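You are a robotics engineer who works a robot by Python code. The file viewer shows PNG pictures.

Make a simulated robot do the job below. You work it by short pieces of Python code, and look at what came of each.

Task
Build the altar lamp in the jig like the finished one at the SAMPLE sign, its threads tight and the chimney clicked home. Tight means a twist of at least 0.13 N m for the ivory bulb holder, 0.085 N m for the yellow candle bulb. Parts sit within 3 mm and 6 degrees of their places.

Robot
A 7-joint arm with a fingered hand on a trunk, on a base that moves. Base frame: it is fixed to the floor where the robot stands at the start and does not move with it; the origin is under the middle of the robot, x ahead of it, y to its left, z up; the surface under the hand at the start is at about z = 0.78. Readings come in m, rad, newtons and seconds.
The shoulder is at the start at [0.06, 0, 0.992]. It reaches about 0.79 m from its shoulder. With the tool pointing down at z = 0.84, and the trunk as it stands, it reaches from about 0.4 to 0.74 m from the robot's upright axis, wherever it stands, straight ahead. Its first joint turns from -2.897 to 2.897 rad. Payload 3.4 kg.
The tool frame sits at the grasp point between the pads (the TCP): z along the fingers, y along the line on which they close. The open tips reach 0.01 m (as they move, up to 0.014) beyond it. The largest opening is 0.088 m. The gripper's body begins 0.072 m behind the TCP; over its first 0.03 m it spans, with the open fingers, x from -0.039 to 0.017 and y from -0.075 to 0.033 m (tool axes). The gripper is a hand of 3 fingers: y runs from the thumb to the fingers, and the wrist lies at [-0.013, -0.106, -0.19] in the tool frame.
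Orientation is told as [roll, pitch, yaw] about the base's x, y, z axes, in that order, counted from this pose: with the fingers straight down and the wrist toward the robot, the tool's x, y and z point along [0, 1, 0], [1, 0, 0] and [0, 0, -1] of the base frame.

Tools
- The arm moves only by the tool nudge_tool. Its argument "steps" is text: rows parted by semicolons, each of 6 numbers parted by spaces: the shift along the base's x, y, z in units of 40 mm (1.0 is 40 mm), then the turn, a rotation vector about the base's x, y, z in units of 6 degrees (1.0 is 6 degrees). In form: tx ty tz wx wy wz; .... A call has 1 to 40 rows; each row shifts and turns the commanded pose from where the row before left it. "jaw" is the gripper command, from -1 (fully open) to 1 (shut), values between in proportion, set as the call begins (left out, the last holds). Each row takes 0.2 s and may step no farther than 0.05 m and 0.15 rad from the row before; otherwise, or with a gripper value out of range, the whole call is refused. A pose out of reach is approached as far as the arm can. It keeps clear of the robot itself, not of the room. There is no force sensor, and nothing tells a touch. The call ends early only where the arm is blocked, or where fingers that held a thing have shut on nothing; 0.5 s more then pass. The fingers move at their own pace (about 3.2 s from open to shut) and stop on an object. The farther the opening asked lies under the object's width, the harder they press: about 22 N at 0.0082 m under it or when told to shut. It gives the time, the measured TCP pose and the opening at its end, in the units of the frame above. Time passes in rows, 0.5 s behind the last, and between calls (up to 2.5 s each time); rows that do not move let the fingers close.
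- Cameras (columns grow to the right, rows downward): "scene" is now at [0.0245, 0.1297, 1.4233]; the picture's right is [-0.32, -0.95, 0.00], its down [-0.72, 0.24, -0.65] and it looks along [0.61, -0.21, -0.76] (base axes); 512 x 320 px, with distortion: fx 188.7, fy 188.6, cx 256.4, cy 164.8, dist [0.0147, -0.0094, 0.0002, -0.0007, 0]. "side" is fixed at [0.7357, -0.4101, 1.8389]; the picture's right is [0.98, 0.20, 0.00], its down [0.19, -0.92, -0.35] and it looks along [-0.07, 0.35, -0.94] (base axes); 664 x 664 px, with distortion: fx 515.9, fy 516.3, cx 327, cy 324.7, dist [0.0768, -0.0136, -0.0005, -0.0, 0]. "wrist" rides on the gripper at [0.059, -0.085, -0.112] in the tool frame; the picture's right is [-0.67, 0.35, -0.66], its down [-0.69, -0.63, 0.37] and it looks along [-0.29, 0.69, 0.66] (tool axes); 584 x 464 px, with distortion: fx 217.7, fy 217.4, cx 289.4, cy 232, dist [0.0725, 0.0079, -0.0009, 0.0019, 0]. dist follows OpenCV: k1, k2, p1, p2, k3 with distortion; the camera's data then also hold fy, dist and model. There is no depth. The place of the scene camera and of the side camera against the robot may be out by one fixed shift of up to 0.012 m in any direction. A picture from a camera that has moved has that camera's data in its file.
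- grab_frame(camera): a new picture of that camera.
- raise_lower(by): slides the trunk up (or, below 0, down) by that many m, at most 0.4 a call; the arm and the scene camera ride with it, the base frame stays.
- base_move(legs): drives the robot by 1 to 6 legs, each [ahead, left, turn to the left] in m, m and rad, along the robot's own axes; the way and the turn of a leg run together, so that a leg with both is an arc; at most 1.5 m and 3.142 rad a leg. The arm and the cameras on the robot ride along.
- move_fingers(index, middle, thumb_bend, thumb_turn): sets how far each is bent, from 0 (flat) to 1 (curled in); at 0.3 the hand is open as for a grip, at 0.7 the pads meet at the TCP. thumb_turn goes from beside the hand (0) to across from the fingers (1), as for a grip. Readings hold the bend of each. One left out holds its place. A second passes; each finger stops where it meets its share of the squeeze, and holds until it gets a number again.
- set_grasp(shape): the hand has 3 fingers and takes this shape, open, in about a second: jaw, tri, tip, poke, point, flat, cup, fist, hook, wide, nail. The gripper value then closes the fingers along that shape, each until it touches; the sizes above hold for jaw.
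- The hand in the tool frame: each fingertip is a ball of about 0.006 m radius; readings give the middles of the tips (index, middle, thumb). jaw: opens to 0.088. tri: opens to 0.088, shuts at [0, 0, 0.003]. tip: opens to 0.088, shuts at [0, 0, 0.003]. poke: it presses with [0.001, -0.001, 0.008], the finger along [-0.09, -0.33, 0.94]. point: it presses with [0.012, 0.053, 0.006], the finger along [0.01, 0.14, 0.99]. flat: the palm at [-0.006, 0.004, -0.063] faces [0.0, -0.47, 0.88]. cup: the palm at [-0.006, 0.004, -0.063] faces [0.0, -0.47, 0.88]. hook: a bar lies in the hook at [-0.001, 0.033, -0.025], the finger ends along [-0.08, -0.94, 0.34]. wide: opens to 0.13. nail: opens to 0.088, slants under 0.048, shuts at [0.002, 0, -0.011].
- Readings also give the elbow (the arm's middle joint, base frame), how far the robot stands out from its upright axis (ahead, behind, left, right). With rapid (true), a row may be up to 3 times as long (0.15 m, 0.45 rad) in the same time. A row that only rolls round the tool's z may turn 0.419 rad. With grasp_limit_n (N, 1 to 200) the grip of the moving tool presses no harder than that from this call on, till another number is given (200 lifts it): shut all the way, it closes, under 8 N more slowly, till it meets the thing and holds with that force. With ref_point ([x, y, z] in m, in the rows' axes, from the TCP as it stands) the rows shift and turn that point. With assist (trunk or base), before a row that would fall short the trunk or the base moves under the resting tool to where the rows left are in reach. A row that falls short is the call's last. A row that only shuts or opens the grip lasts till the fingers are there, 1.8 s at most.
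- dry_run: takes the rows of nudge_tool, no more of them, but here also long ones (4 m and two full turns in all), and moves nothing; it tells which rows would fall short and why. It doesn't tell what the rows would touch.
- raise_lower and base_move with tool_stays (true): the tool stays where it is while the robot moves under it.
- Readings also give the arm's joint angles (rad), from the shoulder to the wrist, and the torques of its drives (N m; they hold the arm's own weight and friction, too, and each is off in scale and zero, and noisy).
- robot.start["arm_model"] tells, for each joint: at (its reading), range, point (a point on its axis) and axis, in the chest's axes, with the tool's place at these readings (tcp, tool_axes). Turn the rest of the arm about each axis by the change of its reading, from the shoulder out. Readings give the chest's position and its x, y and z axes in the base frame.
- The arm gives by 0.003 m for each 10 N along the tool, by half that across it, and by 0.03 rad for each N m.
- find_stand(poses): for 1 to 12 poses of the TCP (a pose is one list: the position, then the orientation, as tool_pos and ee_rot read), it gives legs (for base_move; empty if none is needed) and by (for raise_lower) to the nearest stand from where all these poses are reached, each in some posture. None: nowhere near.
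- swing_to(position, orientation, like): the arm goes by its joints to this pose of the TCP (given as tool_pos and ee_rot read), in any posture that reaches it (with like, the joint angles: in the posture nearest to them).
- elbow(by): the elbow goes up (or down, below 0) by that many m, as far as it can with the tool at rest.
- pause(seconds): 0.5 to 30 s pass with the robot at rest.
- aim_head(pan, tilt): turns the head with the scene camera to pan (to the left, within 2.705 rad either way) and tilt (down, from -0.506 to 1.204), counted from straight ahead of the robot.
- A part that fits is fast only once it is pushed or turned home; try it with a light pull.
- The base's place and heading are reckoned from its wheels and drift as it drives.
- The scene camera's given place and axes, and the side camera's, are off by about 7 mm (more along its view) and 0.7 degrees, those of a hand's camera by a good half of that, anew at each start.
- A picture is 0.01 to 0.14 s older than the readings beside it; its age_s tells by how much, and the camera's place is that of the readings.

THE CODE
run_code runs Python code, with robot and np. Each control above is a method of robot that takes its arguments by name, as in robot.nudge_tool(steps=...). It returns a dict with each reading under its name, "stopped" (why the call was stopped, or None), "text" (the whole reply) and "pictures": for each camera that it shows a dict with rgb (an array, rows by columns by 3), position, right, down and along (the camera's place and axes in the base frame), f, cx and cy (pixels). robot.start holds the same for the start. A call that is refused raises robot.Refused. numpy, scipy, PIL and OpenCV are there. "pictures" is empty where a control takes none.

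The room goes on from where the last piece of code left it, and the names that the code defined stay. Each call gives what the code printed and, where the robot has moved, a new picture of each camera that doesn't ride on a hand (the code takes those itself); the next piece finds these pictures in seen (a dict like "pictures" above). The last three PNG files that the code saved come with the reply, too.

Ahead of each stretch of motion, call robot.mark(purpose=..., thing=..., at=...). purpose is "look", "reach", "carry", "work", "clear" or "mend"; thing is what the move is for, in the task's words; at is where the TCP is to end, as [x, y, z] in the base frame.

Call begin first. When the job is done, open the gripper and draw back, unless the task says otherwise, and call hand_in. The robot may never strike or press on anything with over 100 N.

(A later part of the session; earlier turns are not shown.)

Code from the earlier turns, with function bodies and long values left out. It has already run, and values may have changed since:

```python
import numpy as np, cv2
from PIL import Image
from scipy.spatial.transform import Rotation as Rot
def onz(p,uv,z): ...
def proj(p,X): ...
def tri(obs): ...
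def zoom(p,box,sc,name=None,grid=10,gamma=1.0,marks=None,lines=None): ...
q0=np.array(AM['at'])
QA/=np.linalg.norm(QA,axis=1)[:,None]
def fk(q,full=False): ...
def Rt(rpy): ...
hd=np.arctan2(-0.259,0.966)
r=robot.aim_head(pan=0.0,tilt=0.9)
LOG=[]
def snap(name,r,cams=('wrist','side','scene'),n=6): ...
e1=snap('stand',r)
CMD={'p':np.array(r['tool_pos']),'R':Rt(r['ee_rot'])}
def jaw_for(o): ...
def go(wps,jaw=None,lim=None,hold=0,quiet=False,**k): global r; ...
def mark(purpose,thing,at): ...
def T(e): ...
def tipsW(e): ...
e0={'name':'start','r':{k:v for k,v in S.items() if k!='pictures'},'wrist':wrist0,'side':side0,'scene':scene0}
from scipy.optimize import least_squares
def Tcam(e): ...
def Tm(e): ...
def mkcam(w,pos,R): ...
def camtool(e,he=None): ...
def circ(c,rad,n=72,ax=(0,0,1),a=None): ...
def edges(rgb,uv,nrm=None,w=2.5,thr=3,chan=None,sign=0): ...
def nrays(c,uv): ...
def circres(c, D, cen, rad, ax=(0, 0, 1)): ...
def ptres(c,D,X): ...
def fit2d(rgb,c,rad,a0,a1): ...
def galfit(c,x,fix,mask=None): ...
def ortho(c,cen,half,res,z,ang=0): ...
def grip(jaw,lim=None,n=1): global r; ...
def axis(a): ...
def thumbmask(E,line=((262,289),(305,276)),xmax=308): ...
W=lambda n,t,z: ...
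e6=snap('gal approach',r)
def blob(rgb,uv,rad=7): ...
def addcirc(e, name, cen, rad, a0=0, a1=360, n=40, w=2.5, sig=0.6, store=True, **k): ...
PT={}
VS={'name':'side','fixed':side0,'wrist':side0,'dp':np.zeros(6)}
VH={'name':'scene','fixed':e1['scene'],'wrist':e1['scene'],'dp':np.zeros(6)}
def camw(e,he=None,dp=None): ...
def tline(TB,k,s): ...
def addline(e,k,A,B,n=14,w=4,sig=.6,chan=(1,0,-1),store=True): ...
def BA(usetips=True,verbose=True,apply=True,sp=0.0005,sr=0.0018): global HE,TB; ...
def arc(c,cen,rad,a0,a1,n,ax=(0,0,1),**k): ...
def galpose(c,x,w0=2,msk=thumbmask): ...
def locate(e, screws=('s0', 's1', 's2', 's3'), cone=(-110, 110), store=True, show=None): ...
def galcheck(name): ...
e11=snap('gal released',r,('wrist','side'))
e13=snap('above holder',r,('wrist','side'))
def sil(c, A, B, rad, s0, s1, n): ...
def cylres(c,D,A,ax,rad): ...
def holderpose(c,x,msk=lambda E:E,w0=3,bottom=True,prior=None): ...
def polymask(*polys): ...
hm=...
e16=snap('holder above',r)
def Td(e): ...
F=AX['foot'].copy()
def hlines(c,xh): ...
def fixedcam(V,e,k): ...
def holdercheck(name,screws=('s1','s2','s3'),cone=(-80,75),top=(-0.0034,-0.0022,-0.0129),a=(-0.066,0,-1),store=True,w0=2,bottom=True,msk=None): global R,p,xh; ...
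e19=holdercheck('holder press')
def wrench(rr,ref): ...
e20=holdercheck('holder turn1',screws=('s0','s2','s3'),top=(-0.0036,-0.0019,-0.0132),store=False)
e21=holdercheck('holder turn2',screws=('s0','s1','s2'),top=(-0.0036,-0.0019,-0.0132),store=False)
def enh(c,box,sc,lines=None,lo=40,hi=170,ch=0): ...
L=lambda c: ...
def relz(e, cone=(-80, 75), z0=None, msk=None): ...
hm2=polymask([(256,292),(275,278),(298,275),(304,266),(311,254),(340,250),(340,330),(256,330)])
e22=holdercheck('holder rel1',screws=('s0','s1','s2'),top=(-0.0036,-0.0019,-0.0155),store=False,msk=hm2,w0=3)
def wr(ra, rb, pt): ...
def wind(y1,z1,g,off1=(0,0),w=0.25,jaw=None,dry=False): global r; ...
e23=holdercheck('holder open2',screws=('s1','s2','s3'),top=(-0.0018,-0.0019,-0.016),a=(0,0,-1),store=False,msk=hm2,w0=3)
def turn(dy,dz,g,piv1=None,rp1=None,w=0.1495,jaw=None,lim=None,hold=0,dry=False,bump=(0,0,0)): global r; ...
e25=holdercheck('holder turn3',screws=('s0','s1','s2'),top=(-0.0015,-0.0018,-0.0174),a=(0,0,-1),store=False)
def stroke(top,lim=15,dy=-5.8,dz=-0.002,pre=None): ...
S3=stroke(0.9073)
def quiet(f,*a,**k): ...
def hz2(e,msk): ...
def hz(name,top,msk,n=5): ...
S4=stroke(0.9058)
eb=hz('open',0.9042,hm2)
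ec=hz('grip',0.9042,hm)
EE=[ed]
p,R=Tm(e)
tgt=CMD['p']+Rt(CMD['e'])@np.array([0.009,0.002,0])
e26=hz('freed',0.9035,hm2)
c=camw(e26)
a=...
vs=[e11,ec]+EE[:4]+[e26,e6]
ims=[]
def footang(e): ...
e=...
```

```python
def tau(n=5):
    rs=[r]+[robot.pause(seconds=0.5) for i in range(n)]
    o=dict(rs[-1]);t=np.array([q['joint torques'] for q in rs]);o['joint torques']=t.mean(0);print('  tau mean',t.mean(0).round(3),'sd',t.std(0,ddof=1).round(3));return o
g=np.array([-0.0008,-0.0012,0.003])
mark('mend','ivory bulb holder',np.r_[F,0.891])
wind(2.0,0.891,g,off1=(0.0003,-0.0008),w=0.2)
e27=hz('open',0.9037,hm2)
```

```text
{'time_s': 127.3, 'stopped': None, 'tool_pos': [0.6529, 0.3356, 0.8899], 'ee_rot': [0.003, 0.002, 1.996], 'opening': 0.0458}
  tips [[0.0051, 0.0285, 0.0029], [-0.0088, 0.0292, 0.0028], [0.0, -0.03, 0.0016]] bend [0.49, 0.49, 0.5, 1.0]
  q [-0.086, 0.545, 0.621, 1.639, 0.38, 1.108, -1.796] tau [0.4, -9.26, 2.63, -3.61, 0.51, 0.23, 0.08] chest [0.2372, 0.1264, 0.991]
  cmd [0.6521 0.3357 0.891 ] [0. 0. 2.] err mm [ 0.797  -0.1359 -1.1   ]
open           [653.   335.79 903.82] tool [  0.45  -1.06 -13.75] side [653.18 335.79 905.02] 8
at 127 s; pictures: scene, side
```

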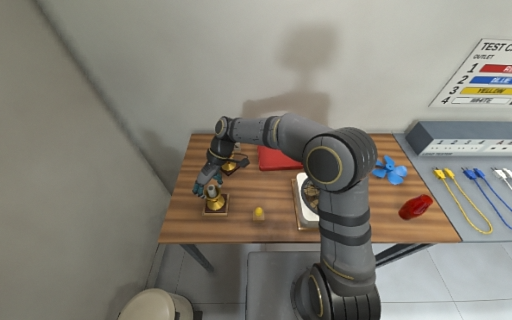

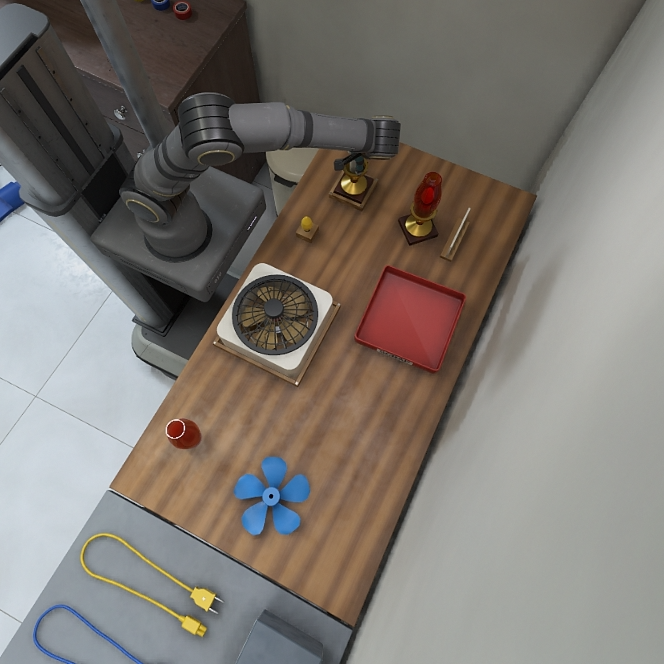

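```python
mark('work','ivory bulb holder',CMD['p'])
t0=tau(4)
grip(1,22);e28=hz('grip',0.9037,hm);t1=tau(2)
turn(-0.15,-0.0005,g,w=0.06);e29=hz('twist',0.9037,hm);t2=tau(4)
def wr(ra,rb,pt=None):
    q=ra['joint angles'];pp,Rr,P,A=fk(q,True)
    X=pp+Rr@np.array([-0.001,-0.001,0.003])
    J=np.vstack([Rr.T@np.cross(A,X-P).T,Rr.T@A.T])
    dt=np.array(ra['joint torques'])-np.array(rb['joint torques'])
    sg=np.array([0.4,0.5,0.4,0.4,0.2,0.2,0.03])
    M=np.vstack([J.T/sg[:,None],np.diag([1/20,1/20,1/30,1/.06,1/.04,1/1.])]);y=np.r_[dt/sg,np.zeros(6)]
    w=np.linalg.lstsq(M,y,rcond=None)[0];print('wrench (tool axes)',w.round(2),'sd',np.sqrt(np.diag(np.linalg.inv(M.T@M))).round(2),'dtau',dt.round(2),'J7',J[:,6].round(3));return w
wr(t1,t0);wr(t2,t0)
Image.fromarray(np.hstack([zoom(e['wrist'],(230,220,325,325),5,gamma=.8) for e in (e27,e28,e29)])).save('a.png')
```

```text
tau mean [ 0.188 -8.892  2.418 -3.922  0.452  0.18   0.062] sd [0.126 0.237 0.173 0.179 0.035 0.036 0.013]
{'time_s': 131.3, 'stopped': None, 'tool_pos': [0.6529, 0.3354, 0.8898], 'ee_rot': [0.003, 0.0, 1.994], 'opening': 0.0184}
  tips [[0.0054, 0.0136, 0.0034], [-0.0094, 0.0129, 0.0028], [0.0002, -0.0165, 0.0021]] bend [0.64, 0.64, 0.6, 1.0]
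  q [-0.086, 0.543, 0.621, 1.641, 0.38, 1.107, -1.794] tau [-0.1, -8.6, 2.79, -4.01, 0.58, 0.17, 0.04] chest [0.2372, 0.1264, 0.991]
  cmd [0.6521 0.3357 0.891 ] [0. 0. 2.] err mm [ 0.797  -0.3359 -1.2   ]
grip           [653.03 335.75 903.56] tool [  0.11  -0.86 -13.6 ] side [653.19 335.79 904.52] 9
  tau mean [-0.063 -8.82   2.6   -3.943  0.547  0.173  0.063] sd [0.081 0.225 0.171 0.065 0.029 0.006 0.021]
{'time_s': 133.7, 'stopped': None, 'tool_pos': [0.6516, 0.3356, 0.8904], 'ee_rot': [0.005, 0.002, 1.844], 'opening': 0.0156}
  tips [[0.0051, 0.0125, 0.003], [-0.009, 0.0126, 0.003], [-0.0017, -0.0173, 0.0023]] bend [0.64, 0.64, 0.6, 1.0]
  q [-0.063, 0.485, 0.618, 1.719, 0.442, 1.011, -1.724] tau [0.48, -8.29, 1.5, -4.52, 0.25, -0.71, 0.12] chest [0.2367, 0.1264, 0.991]
  cmd [0.6522 0.3359 0.8905] [0.   0.   1.85] err mm [-0.6301 -0.3107 -0.1   ]
  pivot [0.6533 0.335  0.8875]
twist          [653.08 335.84 903.41] tool [ -0.95  -1.06 -13.5 ] side [653.45 335.92 901.77] 8
  tau mean [ 0.2   -7.978  1.864 -4.492  0.398 -0.48   0.116] sd [0.222 0.24  0.219 0.131 0.091 0.138 0.046]
wrench (tool axes) [-0.16  0.55  0.06 -0.    0.    0.  ] sd [0.78 0.66 1.07 0.06 0.04 0.05] dtau [-0.25  0.07  0.18 -0.02  0.09 -0.01  0.  ] J7 [ 0.032  0.009 -0.007 -0.     0.602  0.799]
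wrench (tool axes) [-2.69  0.73  2.64  0.    0.    0.19] sd [0.77 0.72 1.1  0.06 0.04 0.05] dtau [ 0.01  0.91 -0.55 -0.57 -0.05 -0.66  0.05] J7 [ 0.032  0.009 -0.007 -0.     0.602  0.799]
at 136 s; pictures: scene, side, a.png
```

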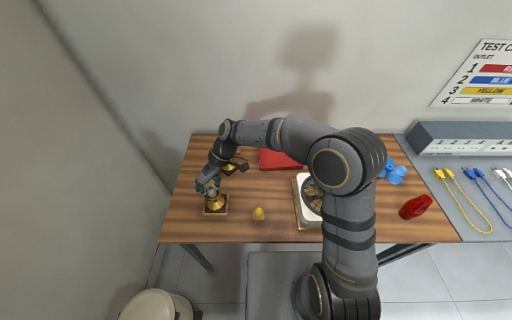

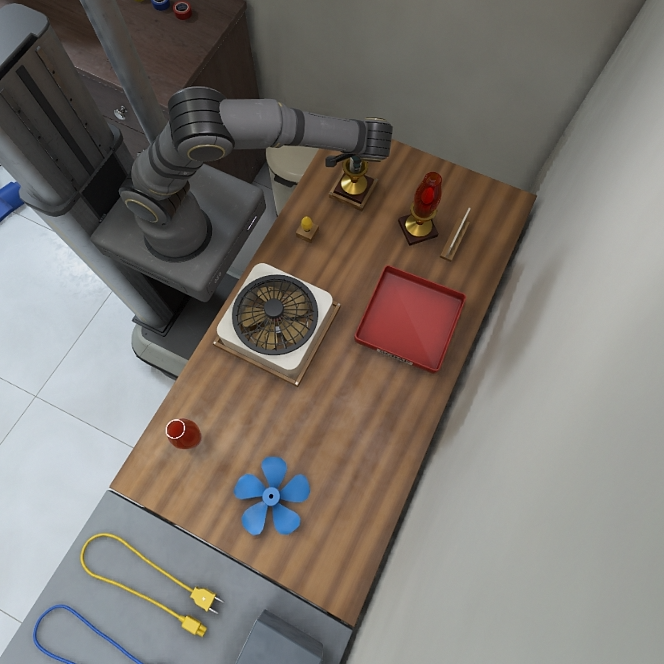

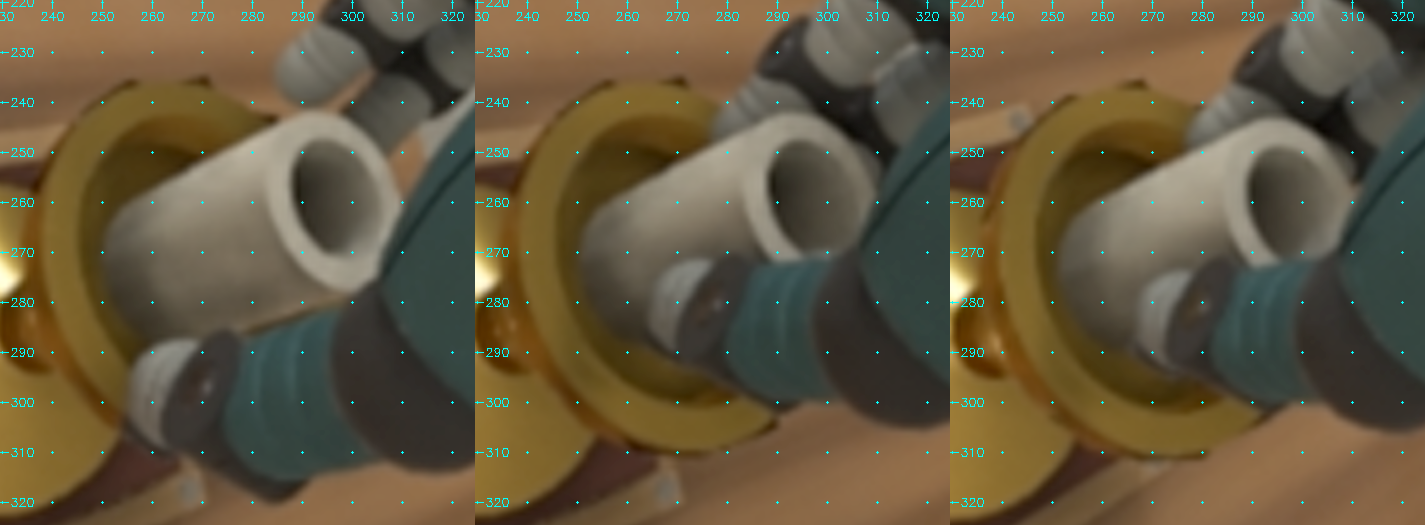

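```python
def Ygrav(q):
    R=np.eye(3);Rs=[];pp,Rr,P,A=fk(q,True)
    for i in range(7):
        R=R@Rot.from_rotvec(QA[i]*(q[i]-q0[i])).as_matrix();Rs.append(R)
    Y=np.zeros((7,28));gz=np.array([0,0,9.81])
    for l in range(7):
        for j in range(l+1):
            Y[j,4*l]=A[j]@np.cross(P[l]-P[j],gz)
            for k in range(3): Y[j,4*l+1+k]=A[j]@np.cross(Rs[l][:,k],gz)
    return Y
free=[e for e in LOG if e['name'] in ('stand','above gal','near gal','at gal','gal released','gal left','above holder','at holder','holder above','holder over','holder enter','holder rel1','holder open2','rel','open','freed','gal approach','gal above','gal over')]
sg=np.array([.3,.4,.3,.3,.15,.15,.035])
def Yall(q): return np.hstack([Ygrav(q),np.eye(7)])
A_=np.vstack([Yall(e['r']['joint angles'])/sg[:,None] for e in free]);b_=np.concatenate([np.array(e['r']['joint torques'])/sg for e in free])
pr=np.r_[np.tile([1/1.,1/.1,1/.1,1/.1],7),1/sg];x0_=np.r_[np.tile([.6,0,0,0],7),np.zeros(7)]
GP=np.linalg.lstsq(np.vstack([A_,np.diag(pr)]),np.r_[b_,pr*x0_],rcond=None)[0];print(GP[-7:])
resid=lambda rr:np.array(rr['joint torques'])-Yall(rr['joint angles'])@GP
for e in LOG: print('%-14s'%e['name'],'%5.2f'%e['r']['ee_rot'][2],resid(e['r']).round(2))
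for t in (t0,t1,t2): print(resid(t).round(3))
q=t2['joint angles'];pp,Rr,P,A=fk(q,True);print(np.vstack([Rr.T@np.cross(A,pp-P).T,Rr.T@A.T]).round(3))
print(np.array(t2['joint angles'])-t1['joint angles'])
```

```text
[ 0.0645 -0.0722  0.5548  0.021   0.0295 -0.0136  0.0107]
stand          -0.26 [-0.14 -0.05 -0.13  0.02 -0.04  0.01  0.04]
above gal      -0.49 [-0.06  0.4   0.01  0.18 -0.02 -0.06 -0.02]
near gal       -0.60 [-0.47  0.45 -0.26  0.18 -0.06 -0.06  0.04]
at gal         -0.60 [-0.47 -0.35  0.04  0.08  0.   -0.05  0.03]
grip gal       -0.60 [-0.06 -0.22  0.07 -0.08 -0.01 -0.05  0.02]
gal approach    0.15 [ 0.03 -0.1  -0.22 -0.27  0.   -0.06  0.01]
gal above       0.75 [ 0.39  0.14  0.05 -0.33  0.06  0.05 -0.04]
gal over        0.75 [ 0.35  0.26  0.27  0.    0.05 -0.12 -0.06]
gal enter       0.75 [ 0.32  0.1   0.06  0.08  0.04 -0.14 -0.06]
gal seated      0.75 [ 0.   -0.06  0.14  0.03  0.02 -0.05 -0.07]
gal released    0.75 [-0.09 -0.03 -0.06 -0.14 -0.02  0.01 -0.  ]
gal left        0.60 [-0.43 -0.42  0.05  0.29 -0.09 -0.04  0.07]
above holder   -0.24 [ 0.27  0.34  0.43 -0.06  0.09  0.03 -0.02]
at holder      -0.24 [-0.07  0.48 -0.07  0.42  0.   -0.04  0.04]
grip holder    -0.24 [ 0.12  0.24  0.03 -0.02  0.    0.03 -0.01]
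holder above    2.90 [-0.37  0.22 -0.03 -0.41  0.06  0.11  0.03]
holder over     2.90 [ 0.05 -0.42  0.08  0.04  0.08  0.   -0.01]
holder enter    2.90 [ 0.09  0.39  0.03  0.13 -0.05 -0.11 -0.03]
holder press    2.90 [-0.12  1.07 -0.78  0.51 -0.25 -0.2  -0.01]
holder turn1    1.20 [ 0.25  0.38 -1.23  1.2  -0.3  -0.12 -0.01]
holder turn2   -2.30 [-1.46  3.92  1.01  1.6   0.98 -0.82 -0.1 ]
holder rel1    -2.30 [ 0.   -0.18  0.07 -0.2  -0.05  0.01  0.02]
holder open2   -2.79 [ 0.55 -0.3  -0.13  0.1  -0.08 -0.06 -0.03]
holder grip2   -2.79 [-0.18  0.23  0.06  0.07  0.08  0.01  0.04]
holder turn3   -2.30 [-0.2   0.16  0.67 -0.45  0.51  0.3  -0.01]
rel            -2.30 [ 0.17 -0.08 -0.08 -0.2   0.01  0.04 -0.01]
open           -2.79 [ 0.1  -0.39 -0.05 -0.03  0.05  0.09 -0.01]
grip           -2.79 [-0.71 -0.19  0.67  0.41  0.46 -0.31 -0.11]
turned         -2.30 [-0.46  1.73  0.55  0.62  0.69  0.25 -0.02]
rel            -2.30 [-0.08  0.2   0.17  0.   -0.01  0.03 -0.02]
open           -2.79 [-0.31 -0.05  0.09 -0.26 -0.01  0.14  0.01]
grip           -2.79 [-0.34  0.02  0.24 -0.42  0.12 -0.18 -0.03]
turned         -2.30 [ 0.49  1.15 -0.08  0.3   0.15  0.33  0.04]
rel            -2.30 [-0.03 -0.17 -0.04 -0.04  0.03  0.04  0.01]
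open           -2.79 [ 0.4  -0.41 -0.02  0.19 -0.02 -0.06 -0.05]
grip           -2.79 [-0.44 -0.18  0.49  0.19  0.3   0.07 -0.01]
turned          1.49 [ 0.39 -0.15 -0.44 -0.24 -0.1  -0.75 -0.05]
turned          1.05 [ 0.22 -0.16 -0.62 -0.39 -0.1  -0.72 -0.05]
turned          0.60 [ 0.89 -0.1  -1.36  0.46 -0.32 -0.04 -0.06]
turned          0.14 [ 1.47  0.45 -1.74  1.23 -0.26  1.13 -0.  ]
turned         -0.31 [ 0.16  1.37  0.12  2.66  0.88  0.63 -0.15]
freed          -0.31 [-0.2   0.42  0.15 -0.01 -0.01  0.02 -0.  ]
open            2.00 [ 0.34 -0.41  0.23  0.33  0.05  0.06  0.03]
grip            1.99 [-0.16  0.24  0.39 -0.07  0.12 -0.   -0.01]
twist           1.84 [ 0.42  0.08 -0.73 -0.54 -0.2  -0.85  0.07]
[ 0.129 -0.055  0.022  0.016 -0.005  0.01   0.009]
[-0.122  0.017  0.204 -0.006  0.089  0.003  0.011]
[ 0.141  0.41  -0.369 -0.51  -0.054 -0.621  0.063]
[[-0.118  0.089  0.083  0.35  -0.012  0.213  0.03 ]
 [-0.404  0.046  0.399  0.045  0.165  0.021  0.01 ]
 [-0.     0.306 -0.135  0.269 -0.091 -0.026 -0.008]
 [-0.004 -0.456 -0.413  0.086 -0.837 -0.153 -0.   ]
 [-0.     0.89  -0.213  0.959  0.216  0.789  0.602]
 [ 1.    -0.002 -0.886 -0.271  0.502 -0.595  0.799]]
[ 0.021 -0.056 -0.003  0.075  0.06  -0.096  0.07 ]
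at 136 s; pictures: none, as the robot has not moved
```

```python
def wm(ra,base=None):
    q=ra['joint angles'];pp,Rr,P,A=fk(q,True)
    X=pp+Rr@np.array([-0.001,-0.001,0.003])
    J=np.vstack([Rr.T@np.cross(A,X-P).T,Rr.T@A.T])
    dt=resid(ra)-(0 if base is None else resid(base))
    sg=np.array([0.3,0.35,0.25,0.25,0.06,0.07,0.025])
    M=np.vstack([J.T/sg[:,None],np.diag([1/20,1/20,1/50,1/.06,1/.04,1/1.])]);y=np.r_[dt/sg,np.zeros(6)]
    w=np.linalg.lstsq(M,y,rcond=None)[0];print('  wrench (tool axes)',w.round(2),'sd',np.sqrt(np.diag(np.linalg.inv(M.T@M))).round(2),'chi',np.linalg.norm(M@w-y).round(1));return w
for q in [e20['r'],e21['r'],e25['r'],S3[3]['r'],S4[3]['r']]+[e['r'] for e in EE]+[t0,t1,t2]: wm(q)
turn(-0.1,-0.0005,g,w=0.05);e30=hz('twist',0.9037,hm);t3=tau(3);wm(t3)
Image.fromarray(np.hstack([zoom(e['wrist'],(230,220,325,325),5,gamma=.8) for e in (e28,e29,e30)])).save('a.png')
```

```text
wrench (tool axes) [-1.19  0.04  5.02  0.01 -0.    0.08] sd [0.32 0.72 1.   0.06 0.04 0.04] chi 1.6
  wrench (tool axes) [-3.03 -0.61  8.68 -0.   -0.01  0.09] sd [0.29 0.49 0.55 0.06 0.04 0.04] chi 1.5
  wrench (tool axes) [-2.17  0.31 -1.01 -0.   -0.03  0.09] sd [0.29 0.48 0.54 0.06 0.04 0.04] chi 3.1
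  wrench (tool axes) [-2.69  1.66  2.38 -0.   -0.03  0.11] sd [0.29 0.48 0.54 0.06 0.04 0.04] chi 2.9
  wrench (tool axes) [-0.52  1.94  1.03 -0.01 -0.02  0.08] sd [0.29 0.48 0.54 0.06 0.04 0.04] chi 2.8
  wrench (tool axes) [-2.95  1.13  2.26  0.01 -0.01  0.07] sd [0.34 0.51 0.71 0.06 0.04 0.04] chi 1.9
  wrench (tool axes) [-2.65  2.36  2.09  0.01 -0.01  0.04] sd [0.31 0.69 0.84 0.06 0.04 0.04] chi 2.0
  wrench (tool axes) [-2.9  -0.17  0.82 -0.01 -0.01  0.04] sd [0.39 0.74 0.89 0.06 0.04 0.04] chi 2.3
  wrench (tool axes) [-4.63 -0.59  0.44 -0.02 -0.02  0.19] sd [0.33 0.76 0.82 0.06 0.04 0.04] chi 2.6
  wrench (tool axes) [-3.7  -4.27  2.69  0.05  0.01  0.04] sd [0.37 0.52 0.69 0.06 0.04 0.04] chi 2.9
  wrench (tool axes) [ 0.09 -0.11 -0.13 -0.   -0.    0.01] sd [0.35 0.39 0.62 0.05 0.04 0.04] chi 0.4
  wrench (tool axes) [-0.05  0.42 -0.1  -0.    0.    0.01] sd [0.35 0.39 0.62 0.05 0.04 0.04] chi 0.2
  wrench (tool axes) [-2.24  0.26  1.75  0.02  0.    0.17] sd [0.35 0.41 0.64 0.06 0.04 0.04] chi 1.3
{'time_s': 136.6, 'stopped': None, 'tool_pos': [0.6511, 0.3351, 0.89], 'ee_rot': [0.003, -0.001, 1.756], 'opening': 0.0156}
  tips [[0.0043, 0.013, 0.0037], [-0.0078, 0.0134, 0.0033], [-0.0011, -0.0167, 0.0014]] bend [0.64, 0.64, 0.6, 1.0]
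  q [-0.052, 0.449, 0.616, 1.768, 0.48, 0.946, -1.681] tau [1.07, -7.82, 1.87, -3.48, 0.39, -0.13, 0.25] chest [0.237, 0.1264, 0.991]
  cmd [0.6523 0.336  0.89  ] [0.   0.   1.75] err mm [-1.2287 -0.9159 -0.    ]
  pivot [0.6533 0.335  0.887 ]
twist          [652.93 335.8  903.34] tool [  0.04  -1.24 -13.36] side [653.22 335.74 903.52] 6
  tau mean [ 0.458 -7.6    1.793 -3.655  0.318 -0.038  0.238] sd [0.416 0.175 0.142 0.126 0.049 0.062 0.019]
  wrench (tool axes) [ 0.15 -0.4   1.54  0.02 -0.    0.24] sd [0.35 0.43 0.66 0.06 0.04 0.04] chi 1.2
at 138 s; pictures: scene, side, a.png
```

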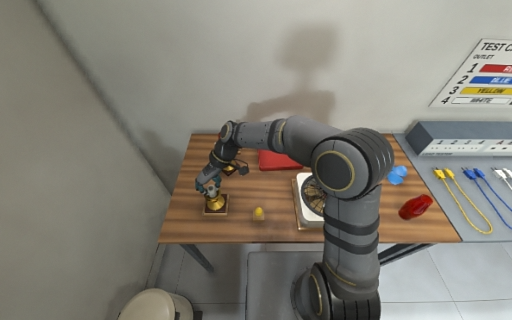

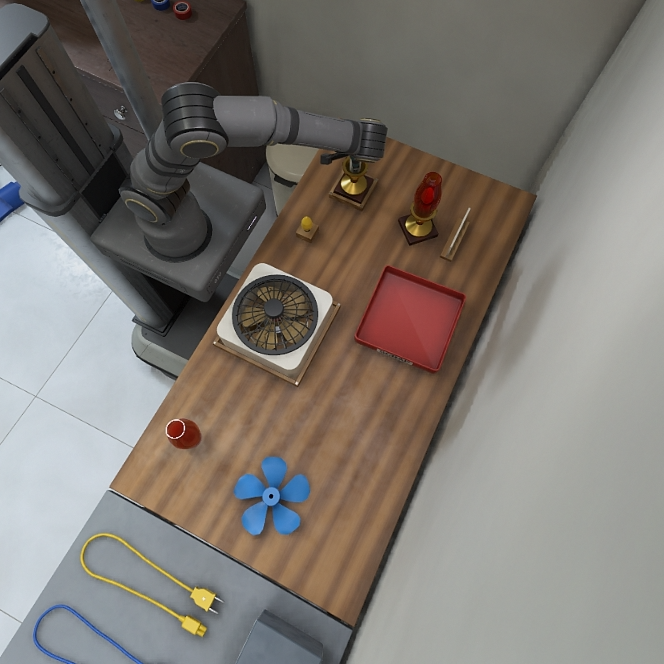

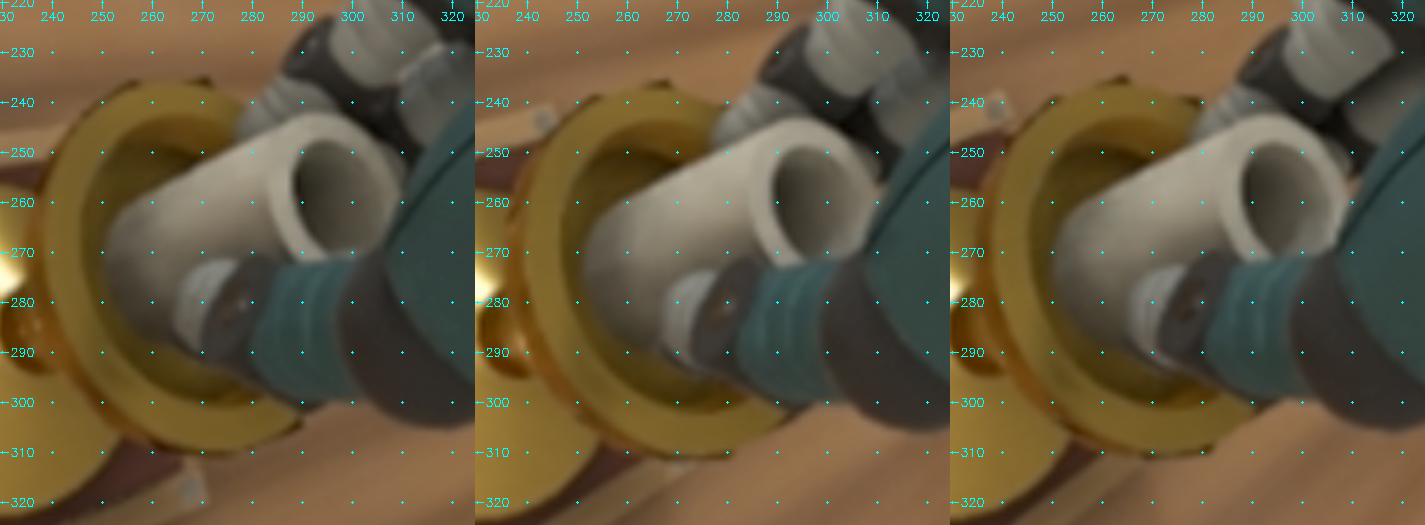

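```python
c16=camw(e16);cs=camw(VS);c0=camw(e0);ch=camw(VH)
a=zoom(c16,(68,120,158,200),7,gamma=.8);b=zoom(cs,(290,210,325,245),16,gamma=.8,grid=5)
Image.fromarray(np.hstack([a,b])).save('a.png')
print(tri([(c16,(126.5,130.5)),(cs,(306.2,216.7)),(ch,(258.5,207.5))]))
print(tri([(c16,(120.5,148.5)),(cs,(306.4,223.5)),(ch,(258.2,211.2))]))
zoom(e30['wrist'],(0,0,584,464),1.5,'b.png',grid=0)
Image.fromarray(np.hstack([zoom(e['wrist'],(100,0,450,400),2,grid=50) for e in (e23,e22)])).save('c.png')
```

```text
(array([0.5696, 0.1979, 0.8507]), [array([-1.3, -0.6]), array([-0.2, -0. ]), array([-0.3,  0. ])])
(array([0.5691, 0.1974, 0.824 ]), [array([-0.2,  0.5]), array([-0.1, -0.2]), array([ 0.1, -0. ])])
at 138 s; pictures: a.png, b.png, c.png
```

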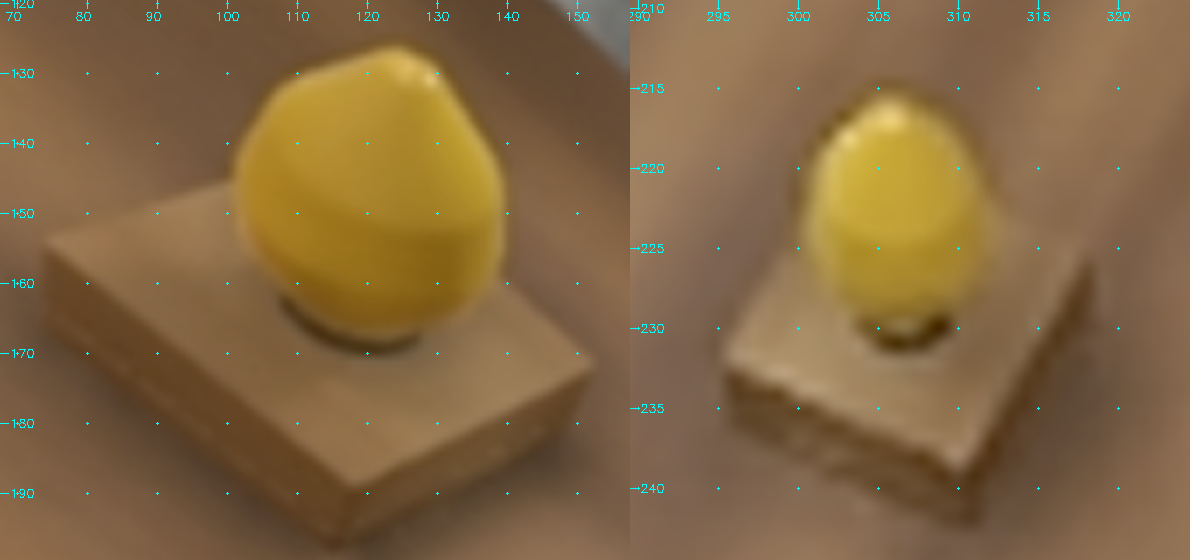

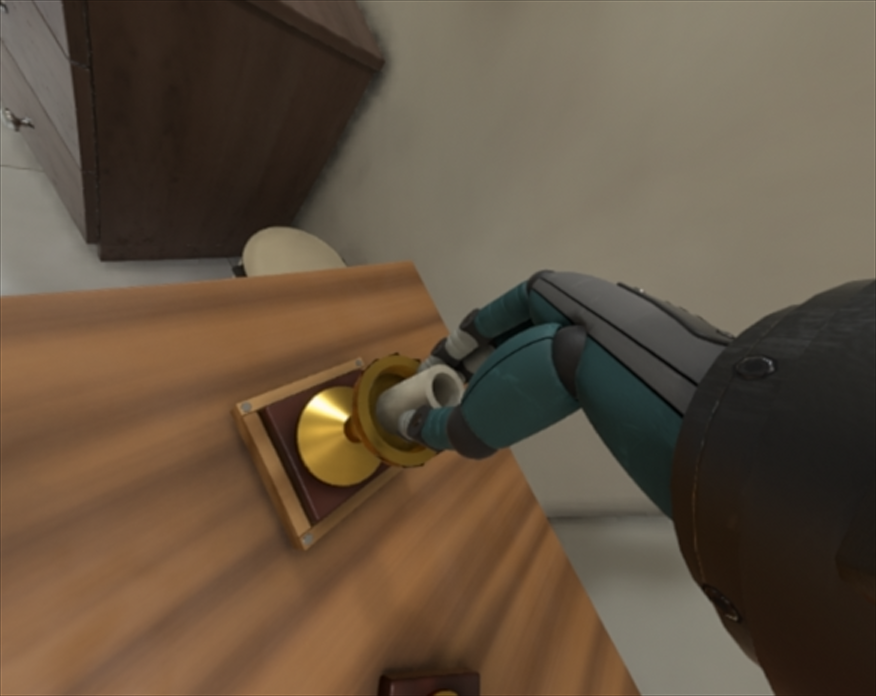

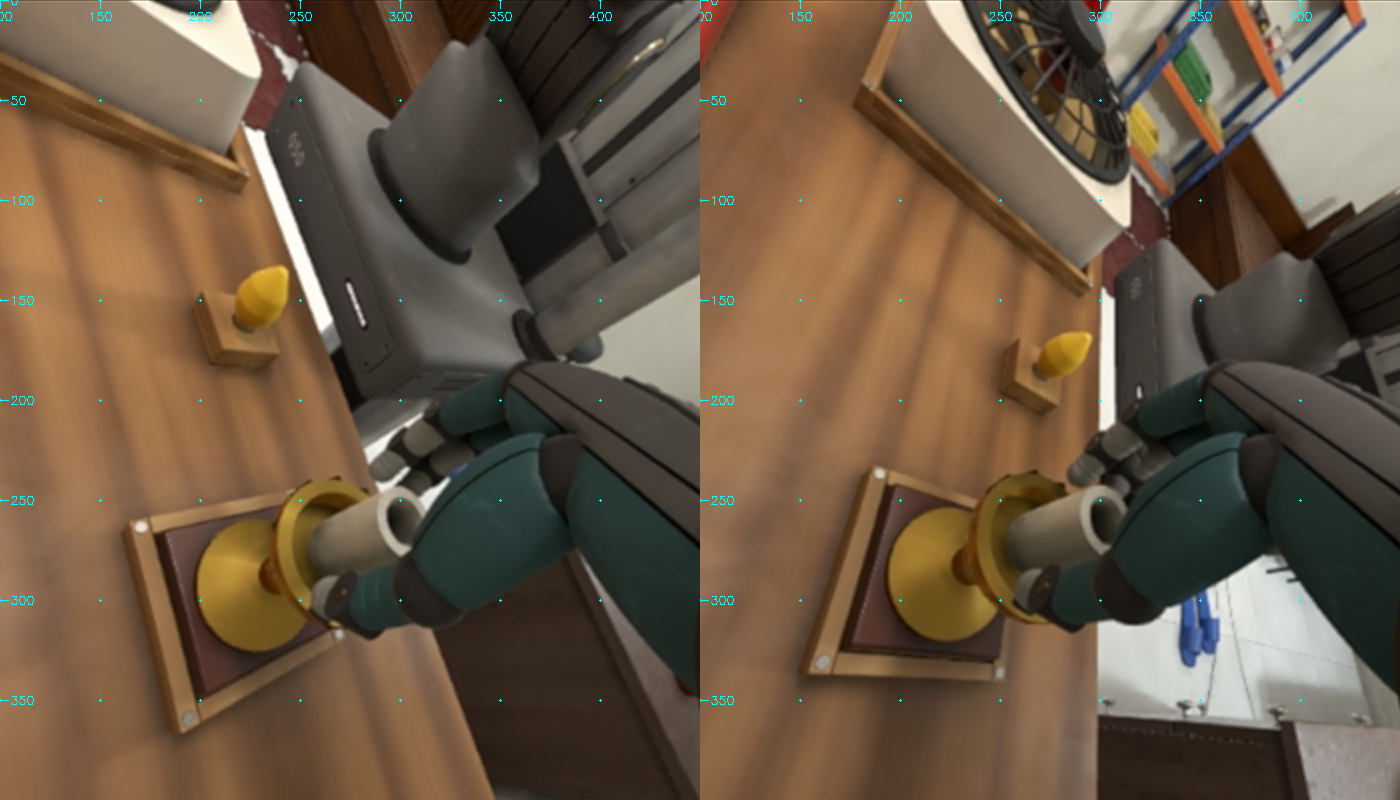

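```python
def hull(c,o,ax,prof):
    X=np.vstack([circ(np.array(o)+np.array(ax)*h,rr,48,ax=ax) for h,rr in prof]);uv=proj(c,X)
    from scipy.spatial import ConvexHull
    H=ConvexHull(uv);return uv[H.vertices],H.equations
def hullres(c,E,o,ax,prof):
    eq=hull(c,o,ax,prof)[1];return (E@eq[:,:2].T+eq[:,2]).max(1)
def hulledges(c,o,ax,prof,step=2,**k):
    V,_=hull(c,o,ax,prof);V=np.vstack([V,V[:1]]);s=np.r_[0,np.cumsum(np.linalg.norm(np.diff(V,axis=0),axis=1))]
    ss=np.arange(0,s[-1],step);uv=np.c_[np.interp(ss,s,V[:,0]),np.interp(ss,s,V[:,1])]
    return edges(c['rgb'],uv,**k).reshape(-1,2)
closed=lambda V:np.vstack([V,V[:1]])
prof=np.array([[0.803,0.007],[0.808,0.011],[0.818,0.0135],[0.832,0.0115],[0.848,0.004],[0.851,0.002]])
cams=[camw(e) for e in (e16,e19,e23,e22,S4[1],VS)]
x=np.r_[0.5692,0.1975,0,0,prof.ravel()];x00=x.copy()
for it,w in enumerate((2.5,1.5,1.2)):
    o=lambda x:np.r_[x[:2],0.82]-axis(x[2:4])*0.82
    Es=[hulledges(c,o(x),axis(x[2:4]),x[4:].reshape(-1,2),w=w,chan=(.2,.6,-1),sign=-1,thr=8) for c in cams]
    s=least_squares(lambda x:np.concatenate([hullres(c,E,o(x),axis(x[2:4]),x[4:].reshape(-1,2)) for c,E in zip(cams,Es)]+[(x-x00)[4:]*100]),x,x_scale=1e-3,loss='cauchy',f_scale=.4,max_nfev=25);x=s.x
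print(x[:4],x[4:].reshape(-1,2),np.median(np.abs(s.fun)));xb0=x.copy()
ims=[]
for c,E in list(zip(cams,Es))[1:4]:
    u,v=proj(c,np.r_[x[:2],0.815])[0].astype(int)
    ims.append(np.vstack([zoom(c,(u-28,v-28,u+28,v+28),8,gamma=.8),zoom(c,(u-28,v-28,u+28,v+28),8,lines=[proj(c,circ(o(x)+axis(x[2:4])*h,rr)) for h,rr in list(x[4:].reshape(-1,2))+[(0.795,0.007)]])]))
Image.fromarray(np.hstack(ims)).save('a.png')
print(tri([(c16,(152.5,171.3)),(cs,(304.5,219))]),tri([(c16,(74.3,154.2)),(cs,(310.2,238.7))]))
```

```text
[ 0.5693  0.1983 -0.0025  0.0148] [[0.8047 0.0059]
 [0.8136 0.0109]
 [0.8225 0.0127]
 [0.8337 0.0108]
 [0.848  0.004 ]
 [0.8517 0.0022]] 0.19440121033818514
(array([0.5577, 0.2216, 0.8027]), [array([-1.7,  0.5]), array([-0.4, -0.6])]) (array([0.5824, 0.1739, 0.8   ]), [array([-0.2,  0.1]), array([-0.1, -0. ])])
at 138 s; pictures: a.png
```

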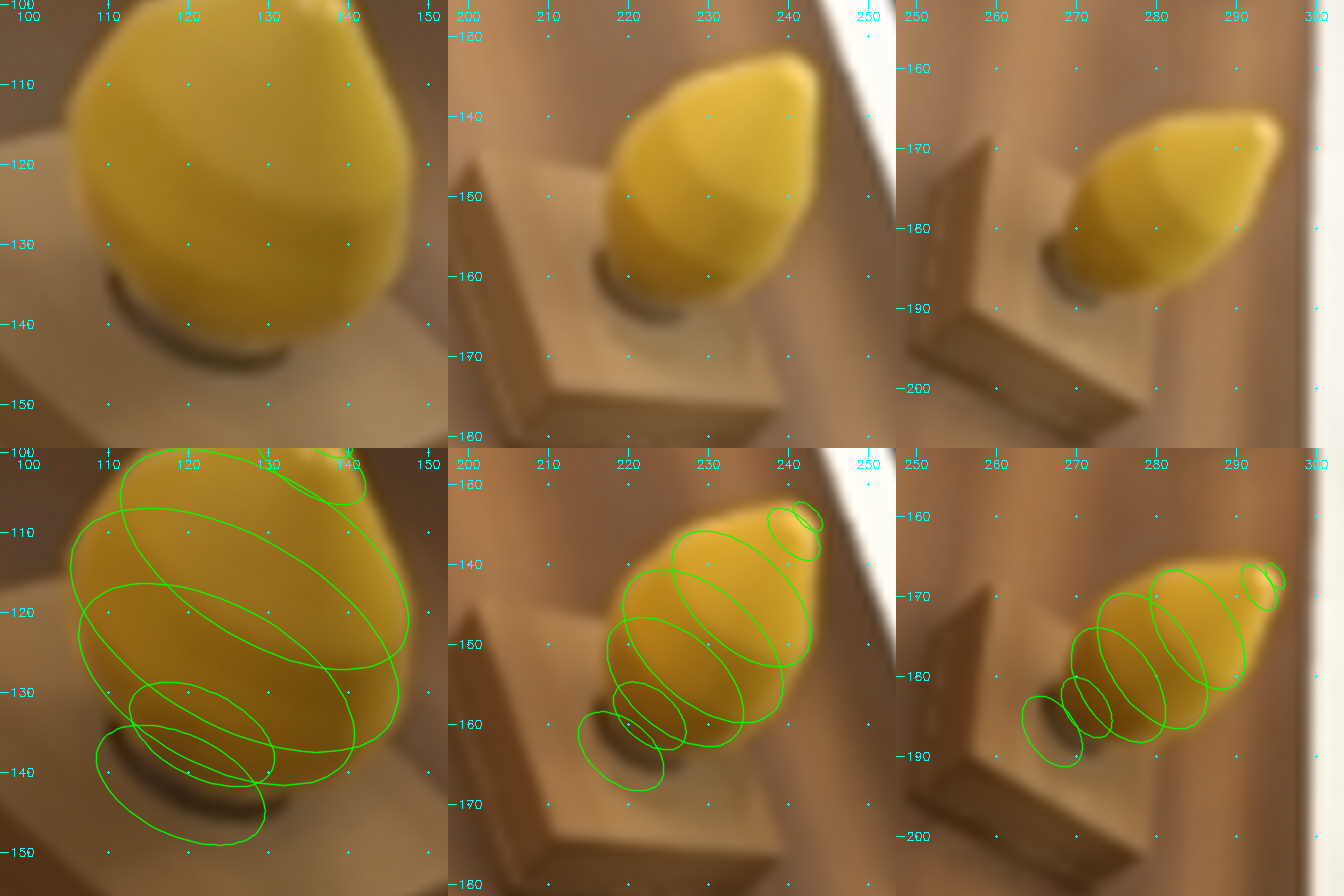

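```python
Bx=xb0[:2].copy()
mark('clear','ivory bulb holder',CMD['p']+[0,0,0.04])
grip(jaw_for(0.046));e31=hz('rel tight',0.9035,hm2);wm(t3,r)
YB=2.3
gb=np.array([-0.0012,-0.0012,0.003])
tb=np.r_[Bx,0.8225]-Rt([0,0,YB])@gb
mark('reach','yellow candle bulb',tb)
wps=[(CMD['p']+[0,0,0.045],1.8),(tb+[0.005,0.008,0.085],YB-0.05),(tb+[0,0,0.035],YB)]
go(wps,vmax=0.03,blend=0.02)
e32=snap('above bulb',r,('wrist','side'))
BP=xb0[4:].reshape(-1,2)-[0.8225,0]
def bulbpose(views,x,prof=None,w0=3,prior=None):
    prof=BP if prof is None else prof
    for it,w in enumerate((w0,2,1.3)):
        Es=[m(hulledges(c,x[:3],axis(x[3:]),prof,w=w,step=st,chan=(.2,.6,-1),sign=-1,thr=6)) for c,m,st in views]
        s=least_squares(lambda x:np.concatenate([hullres(v[0],E,x[:3],axis(x[3:]),prof) for v,E in zip(views,Es)]+[prior(x) if prior else []]),x,x_scale=[1e-3]*3+[.03]*2,loss='cauchy',f_scale=[1,.4,.3][it],max_nfev=25);x=s.x
    print('bulb',x,'res',np.median(np.abs(s.fun)).round(2),[len(E) for E in Es]);return x,Es
c=camw(e32)
xb,Es=bulbpose([(c,hm2,2)],np.r_[Bx,0.8225,0,0.015])
zoom(c,(215,215,335,325),8,'a.png',marks=Es[0],gamma=.8,lines=[closed(hull(c,np.r_[Bx,0.8225],axis([0,.015]),BP)[0])])
```

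```text
{'time_s': 139.5, 'stopped': None, 'tool_pos': [0.6511, 0.335, 0.8895], 'ee_rot': [0.004, 0.003, 1.746], 'opening': 0.0444}
  tips [[0.0047, 0.0281, 0.0031], [-0.0098, 0.0286, 0.0039], [0.0, -0.0305, 0.0027]] bend [0.49, 0.49, 0.51, 1.0]
  q [-0.052, 0.445, 0.614, 1.773, 0.482, 0.939, -1.676] tau [-0.16, -7.84, 2.16, -4.04, 0.4, 0.13, 0.05] chest [0.2371, 0.1264, 0.991]
  cmd [0.6523 0.336  0.89  ] [0.   0.   1.75] err mm [-1.2287 -1.0159 -0.5   ]
rel tight      [652.87 335.77 903.67] tool [  0.07  -1.16 -14.09] side [653.1  335.85 903.95] 11
  wrench (tool axes) [ 0.12 -0.56  1.21  0.01 -0.    0.25] sd [0.35 0.43 0.66 0.06 0.04 0.04] chi 1.1
{'time_s': 142.0, 'stopped': None, 'tool_pos': [0.5694, 0.1971, 0.8619], 'ee_rot': [0.002, 0.007, 2.292], 'opening': 0.0445}
  tips [[0.0047, 0.0281, 0.0031], [-0.0089, 0.0289, 0.0026], [0.0, -0.0305, 0.0027]] bend [0.49, 0.49, 0.5, 1.0]
  q [0.237, 0.304, 0.595, 2.051, 0.361, 1.25, -2.37] tau [-0.01, -6.8, 1.58, -3.29, 0.37, 0.32, 0.06] chest [0.237, 0.1262, 0.991]
  cmd [0.5676 0.1984 0.8605] [0.  0.  2.3] err mm [ 1.7734 -1.2508  1.4   ]
bulb [ 0.5689  0.1958  0.8242 -0.0149 -0.0505] res 0.19 [48]
at 142 s; pictures: scene, side, a.png
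```

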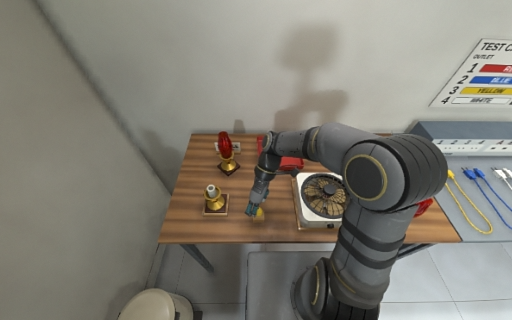

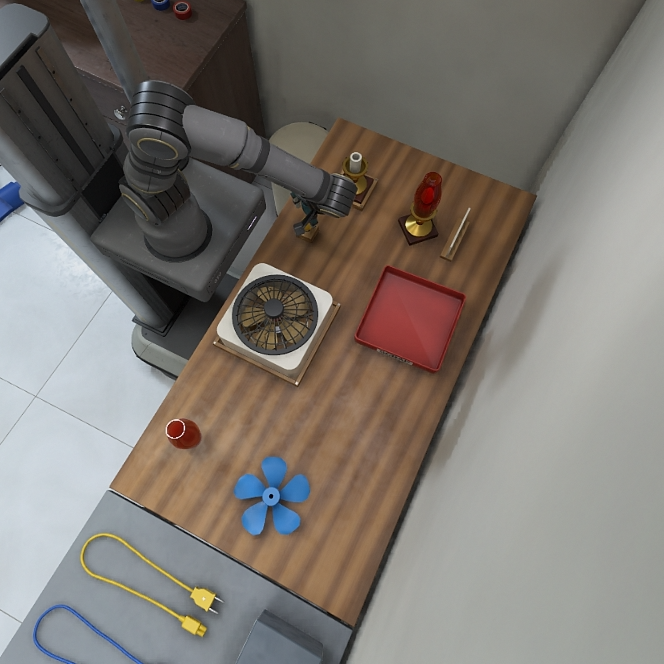

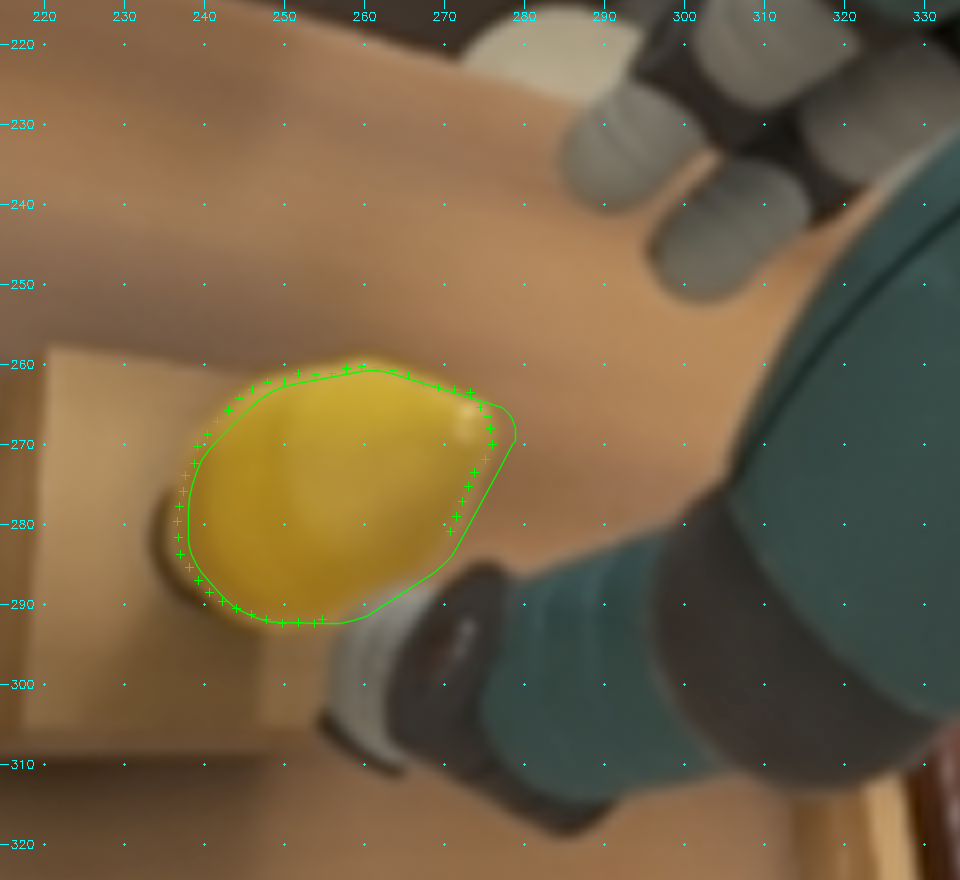

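```python
def bulbmodel(evs,masks,x):
    base=[camw(e) for e in evs];n=len(x);x=np.r_[x,np.zeros(3*len(evs))];x00=x.copy()
    o=lambda x:np.r_[x[:2],0.82]-axis(x[2:4])*0.82
    def cams(x):
        out=[]
        for i,c in enumerate(base): d=dict(c);d['position']=c['position']+x[n+3*i:n+3*i+3];out.append(d)
        return out
    for it,w in enumerate((3,1.5,1.2)):
        Es=[m(hulledges(c,o(x),axis(x[2:4]),x[4:n].reshape(-1,2),w=w,chan=(.2,.6,-1),sign=-1,thr=8)) for c,m in zip(cams(x),masks)]
        s=least_squares(lambda x:np.concatenate([hullres(c,E,o(x),axis(x[2:4]),x[4:n].reshape(-1,2)) for c,E in zip(cams(x),Es)]+[(x-x00)[4:n]*100,x[n:]/0.0008*.4]),x,x_scale=1e-3,loss='soft_l1',f_scale=.4,max_nfev=15);x=s.x
    print(x[:4],x[4:n].reshape(-1,2),x[n:].reshape(-1,3)*1e3,np.median(np.abs(s.fun)));return x[:n],x[n:].reshape(-1,3)
I=lambda E:E
xb1,sh=bulbmodel([e16,e19,e23,e22,VS,VH,e32],[I]*6+[hm2],xb0)
p,R=Tm(e32);p=p+sh[-1]
want=np.r_[xb1[:2],xb1[8]]-R@gb;print(want,want-p)
d=want-p
go([(CMD['p']+[d[0],d[1],-0.012],YB),(CMD['p']+d,YB)],vmax=0.018,blend=0.006)
e33=snap('at bulb',r,('wrist','side'))
xb2,sh=bulbmodel([e16,e19,e23,e22,VS,VH,e32,e33],[I]*6+[hm2]*2,xb1)
p,R=Tm(e33);p=p+sh[-1];print('in tool',R.T@(np.r_[xb2[:2],xb2[8]]-p))
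zoom(e33['wrist'],(215,215,335,325),8,'a.png',gamma=.8)
```

```text
[ 0.5691  0.198  -0.0137  0.0081] [[0.8051 0.0063]
 [0.8137 0.0111]
 [0.8221 0.0127]
 [0.8337 0.0108]
 [0.85   0.0026]
 [0.8521 0.0004]] [[ 0.1746 -0.1226 -0.5162]
 [-0.4156 -0.5059 -0.2179]
 [-0.0973  0.0617  0.3215]
 [ 0.0199  0.0339 -0.2097]
 [-0.0355 -0.081   0.0538]
 [-0.1403  0.0719  0.0106]
 [ 0.5396  0.5638  0.5015]] 0.16080996810214288
[0.5674 0.1981 0.8251] [-0.002  -0.0013 -0.0371]
{'time_s': 143.4, 'stopped': None, 'tool_pos': [0.5649, 0.1973, 0.8233], 'ee_rot': [0.002, 0.007, 2.292], 'opening': 0.0445}
  tips [[0.0047, 0.0281, 0.0031], [-0.0082, 0.029, 0.0042], [0.0, -0.0305, 0.0027]] bend [0.49, 0.49, 0.5, 1.0]
  q [0.222, 0.396, 0.574, 2.086, 0.325, 1.134, -2.393] tau [0.08, -6.94, 1.71, -3.06, 0.32, 0.33, 0.02] chest [0.237, 0.1262, 0.991]
  cmd [0.5656 0.1971 0.8234] [0.  0.  2.3] err mm [-0.7228  0.2319 -0.0786]
[ 0.5689  0.1981 -0.0134  0.0103] [[0.8052 0.0063]
 [0.8139 0.0112]
 [0.8222 0.0127]
 [0.8339 0.0107]
 [0.8501 0.0026]
 [0.8522 0.0004]] [[ 0.0888  0.0103 -0.435 ]
 [-0.4928 -0.3697 -0.0764]
 [-0.2857  0.05    0.2517]
 [-0.1139  0.1247 -0.125 ]
 [-0.0949 -0.3669 -0.0821]
 [-0.1427  0.0896  0.0081]
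 [ 0.3942  0.6563  0.5914]
 [ 0.9001 -0.1104 -0.0988]] 0.1631691816370875
in tool [-0.0022 -0.0024  0.0013]
at 143 s; pictures: scene, side, a.png
```

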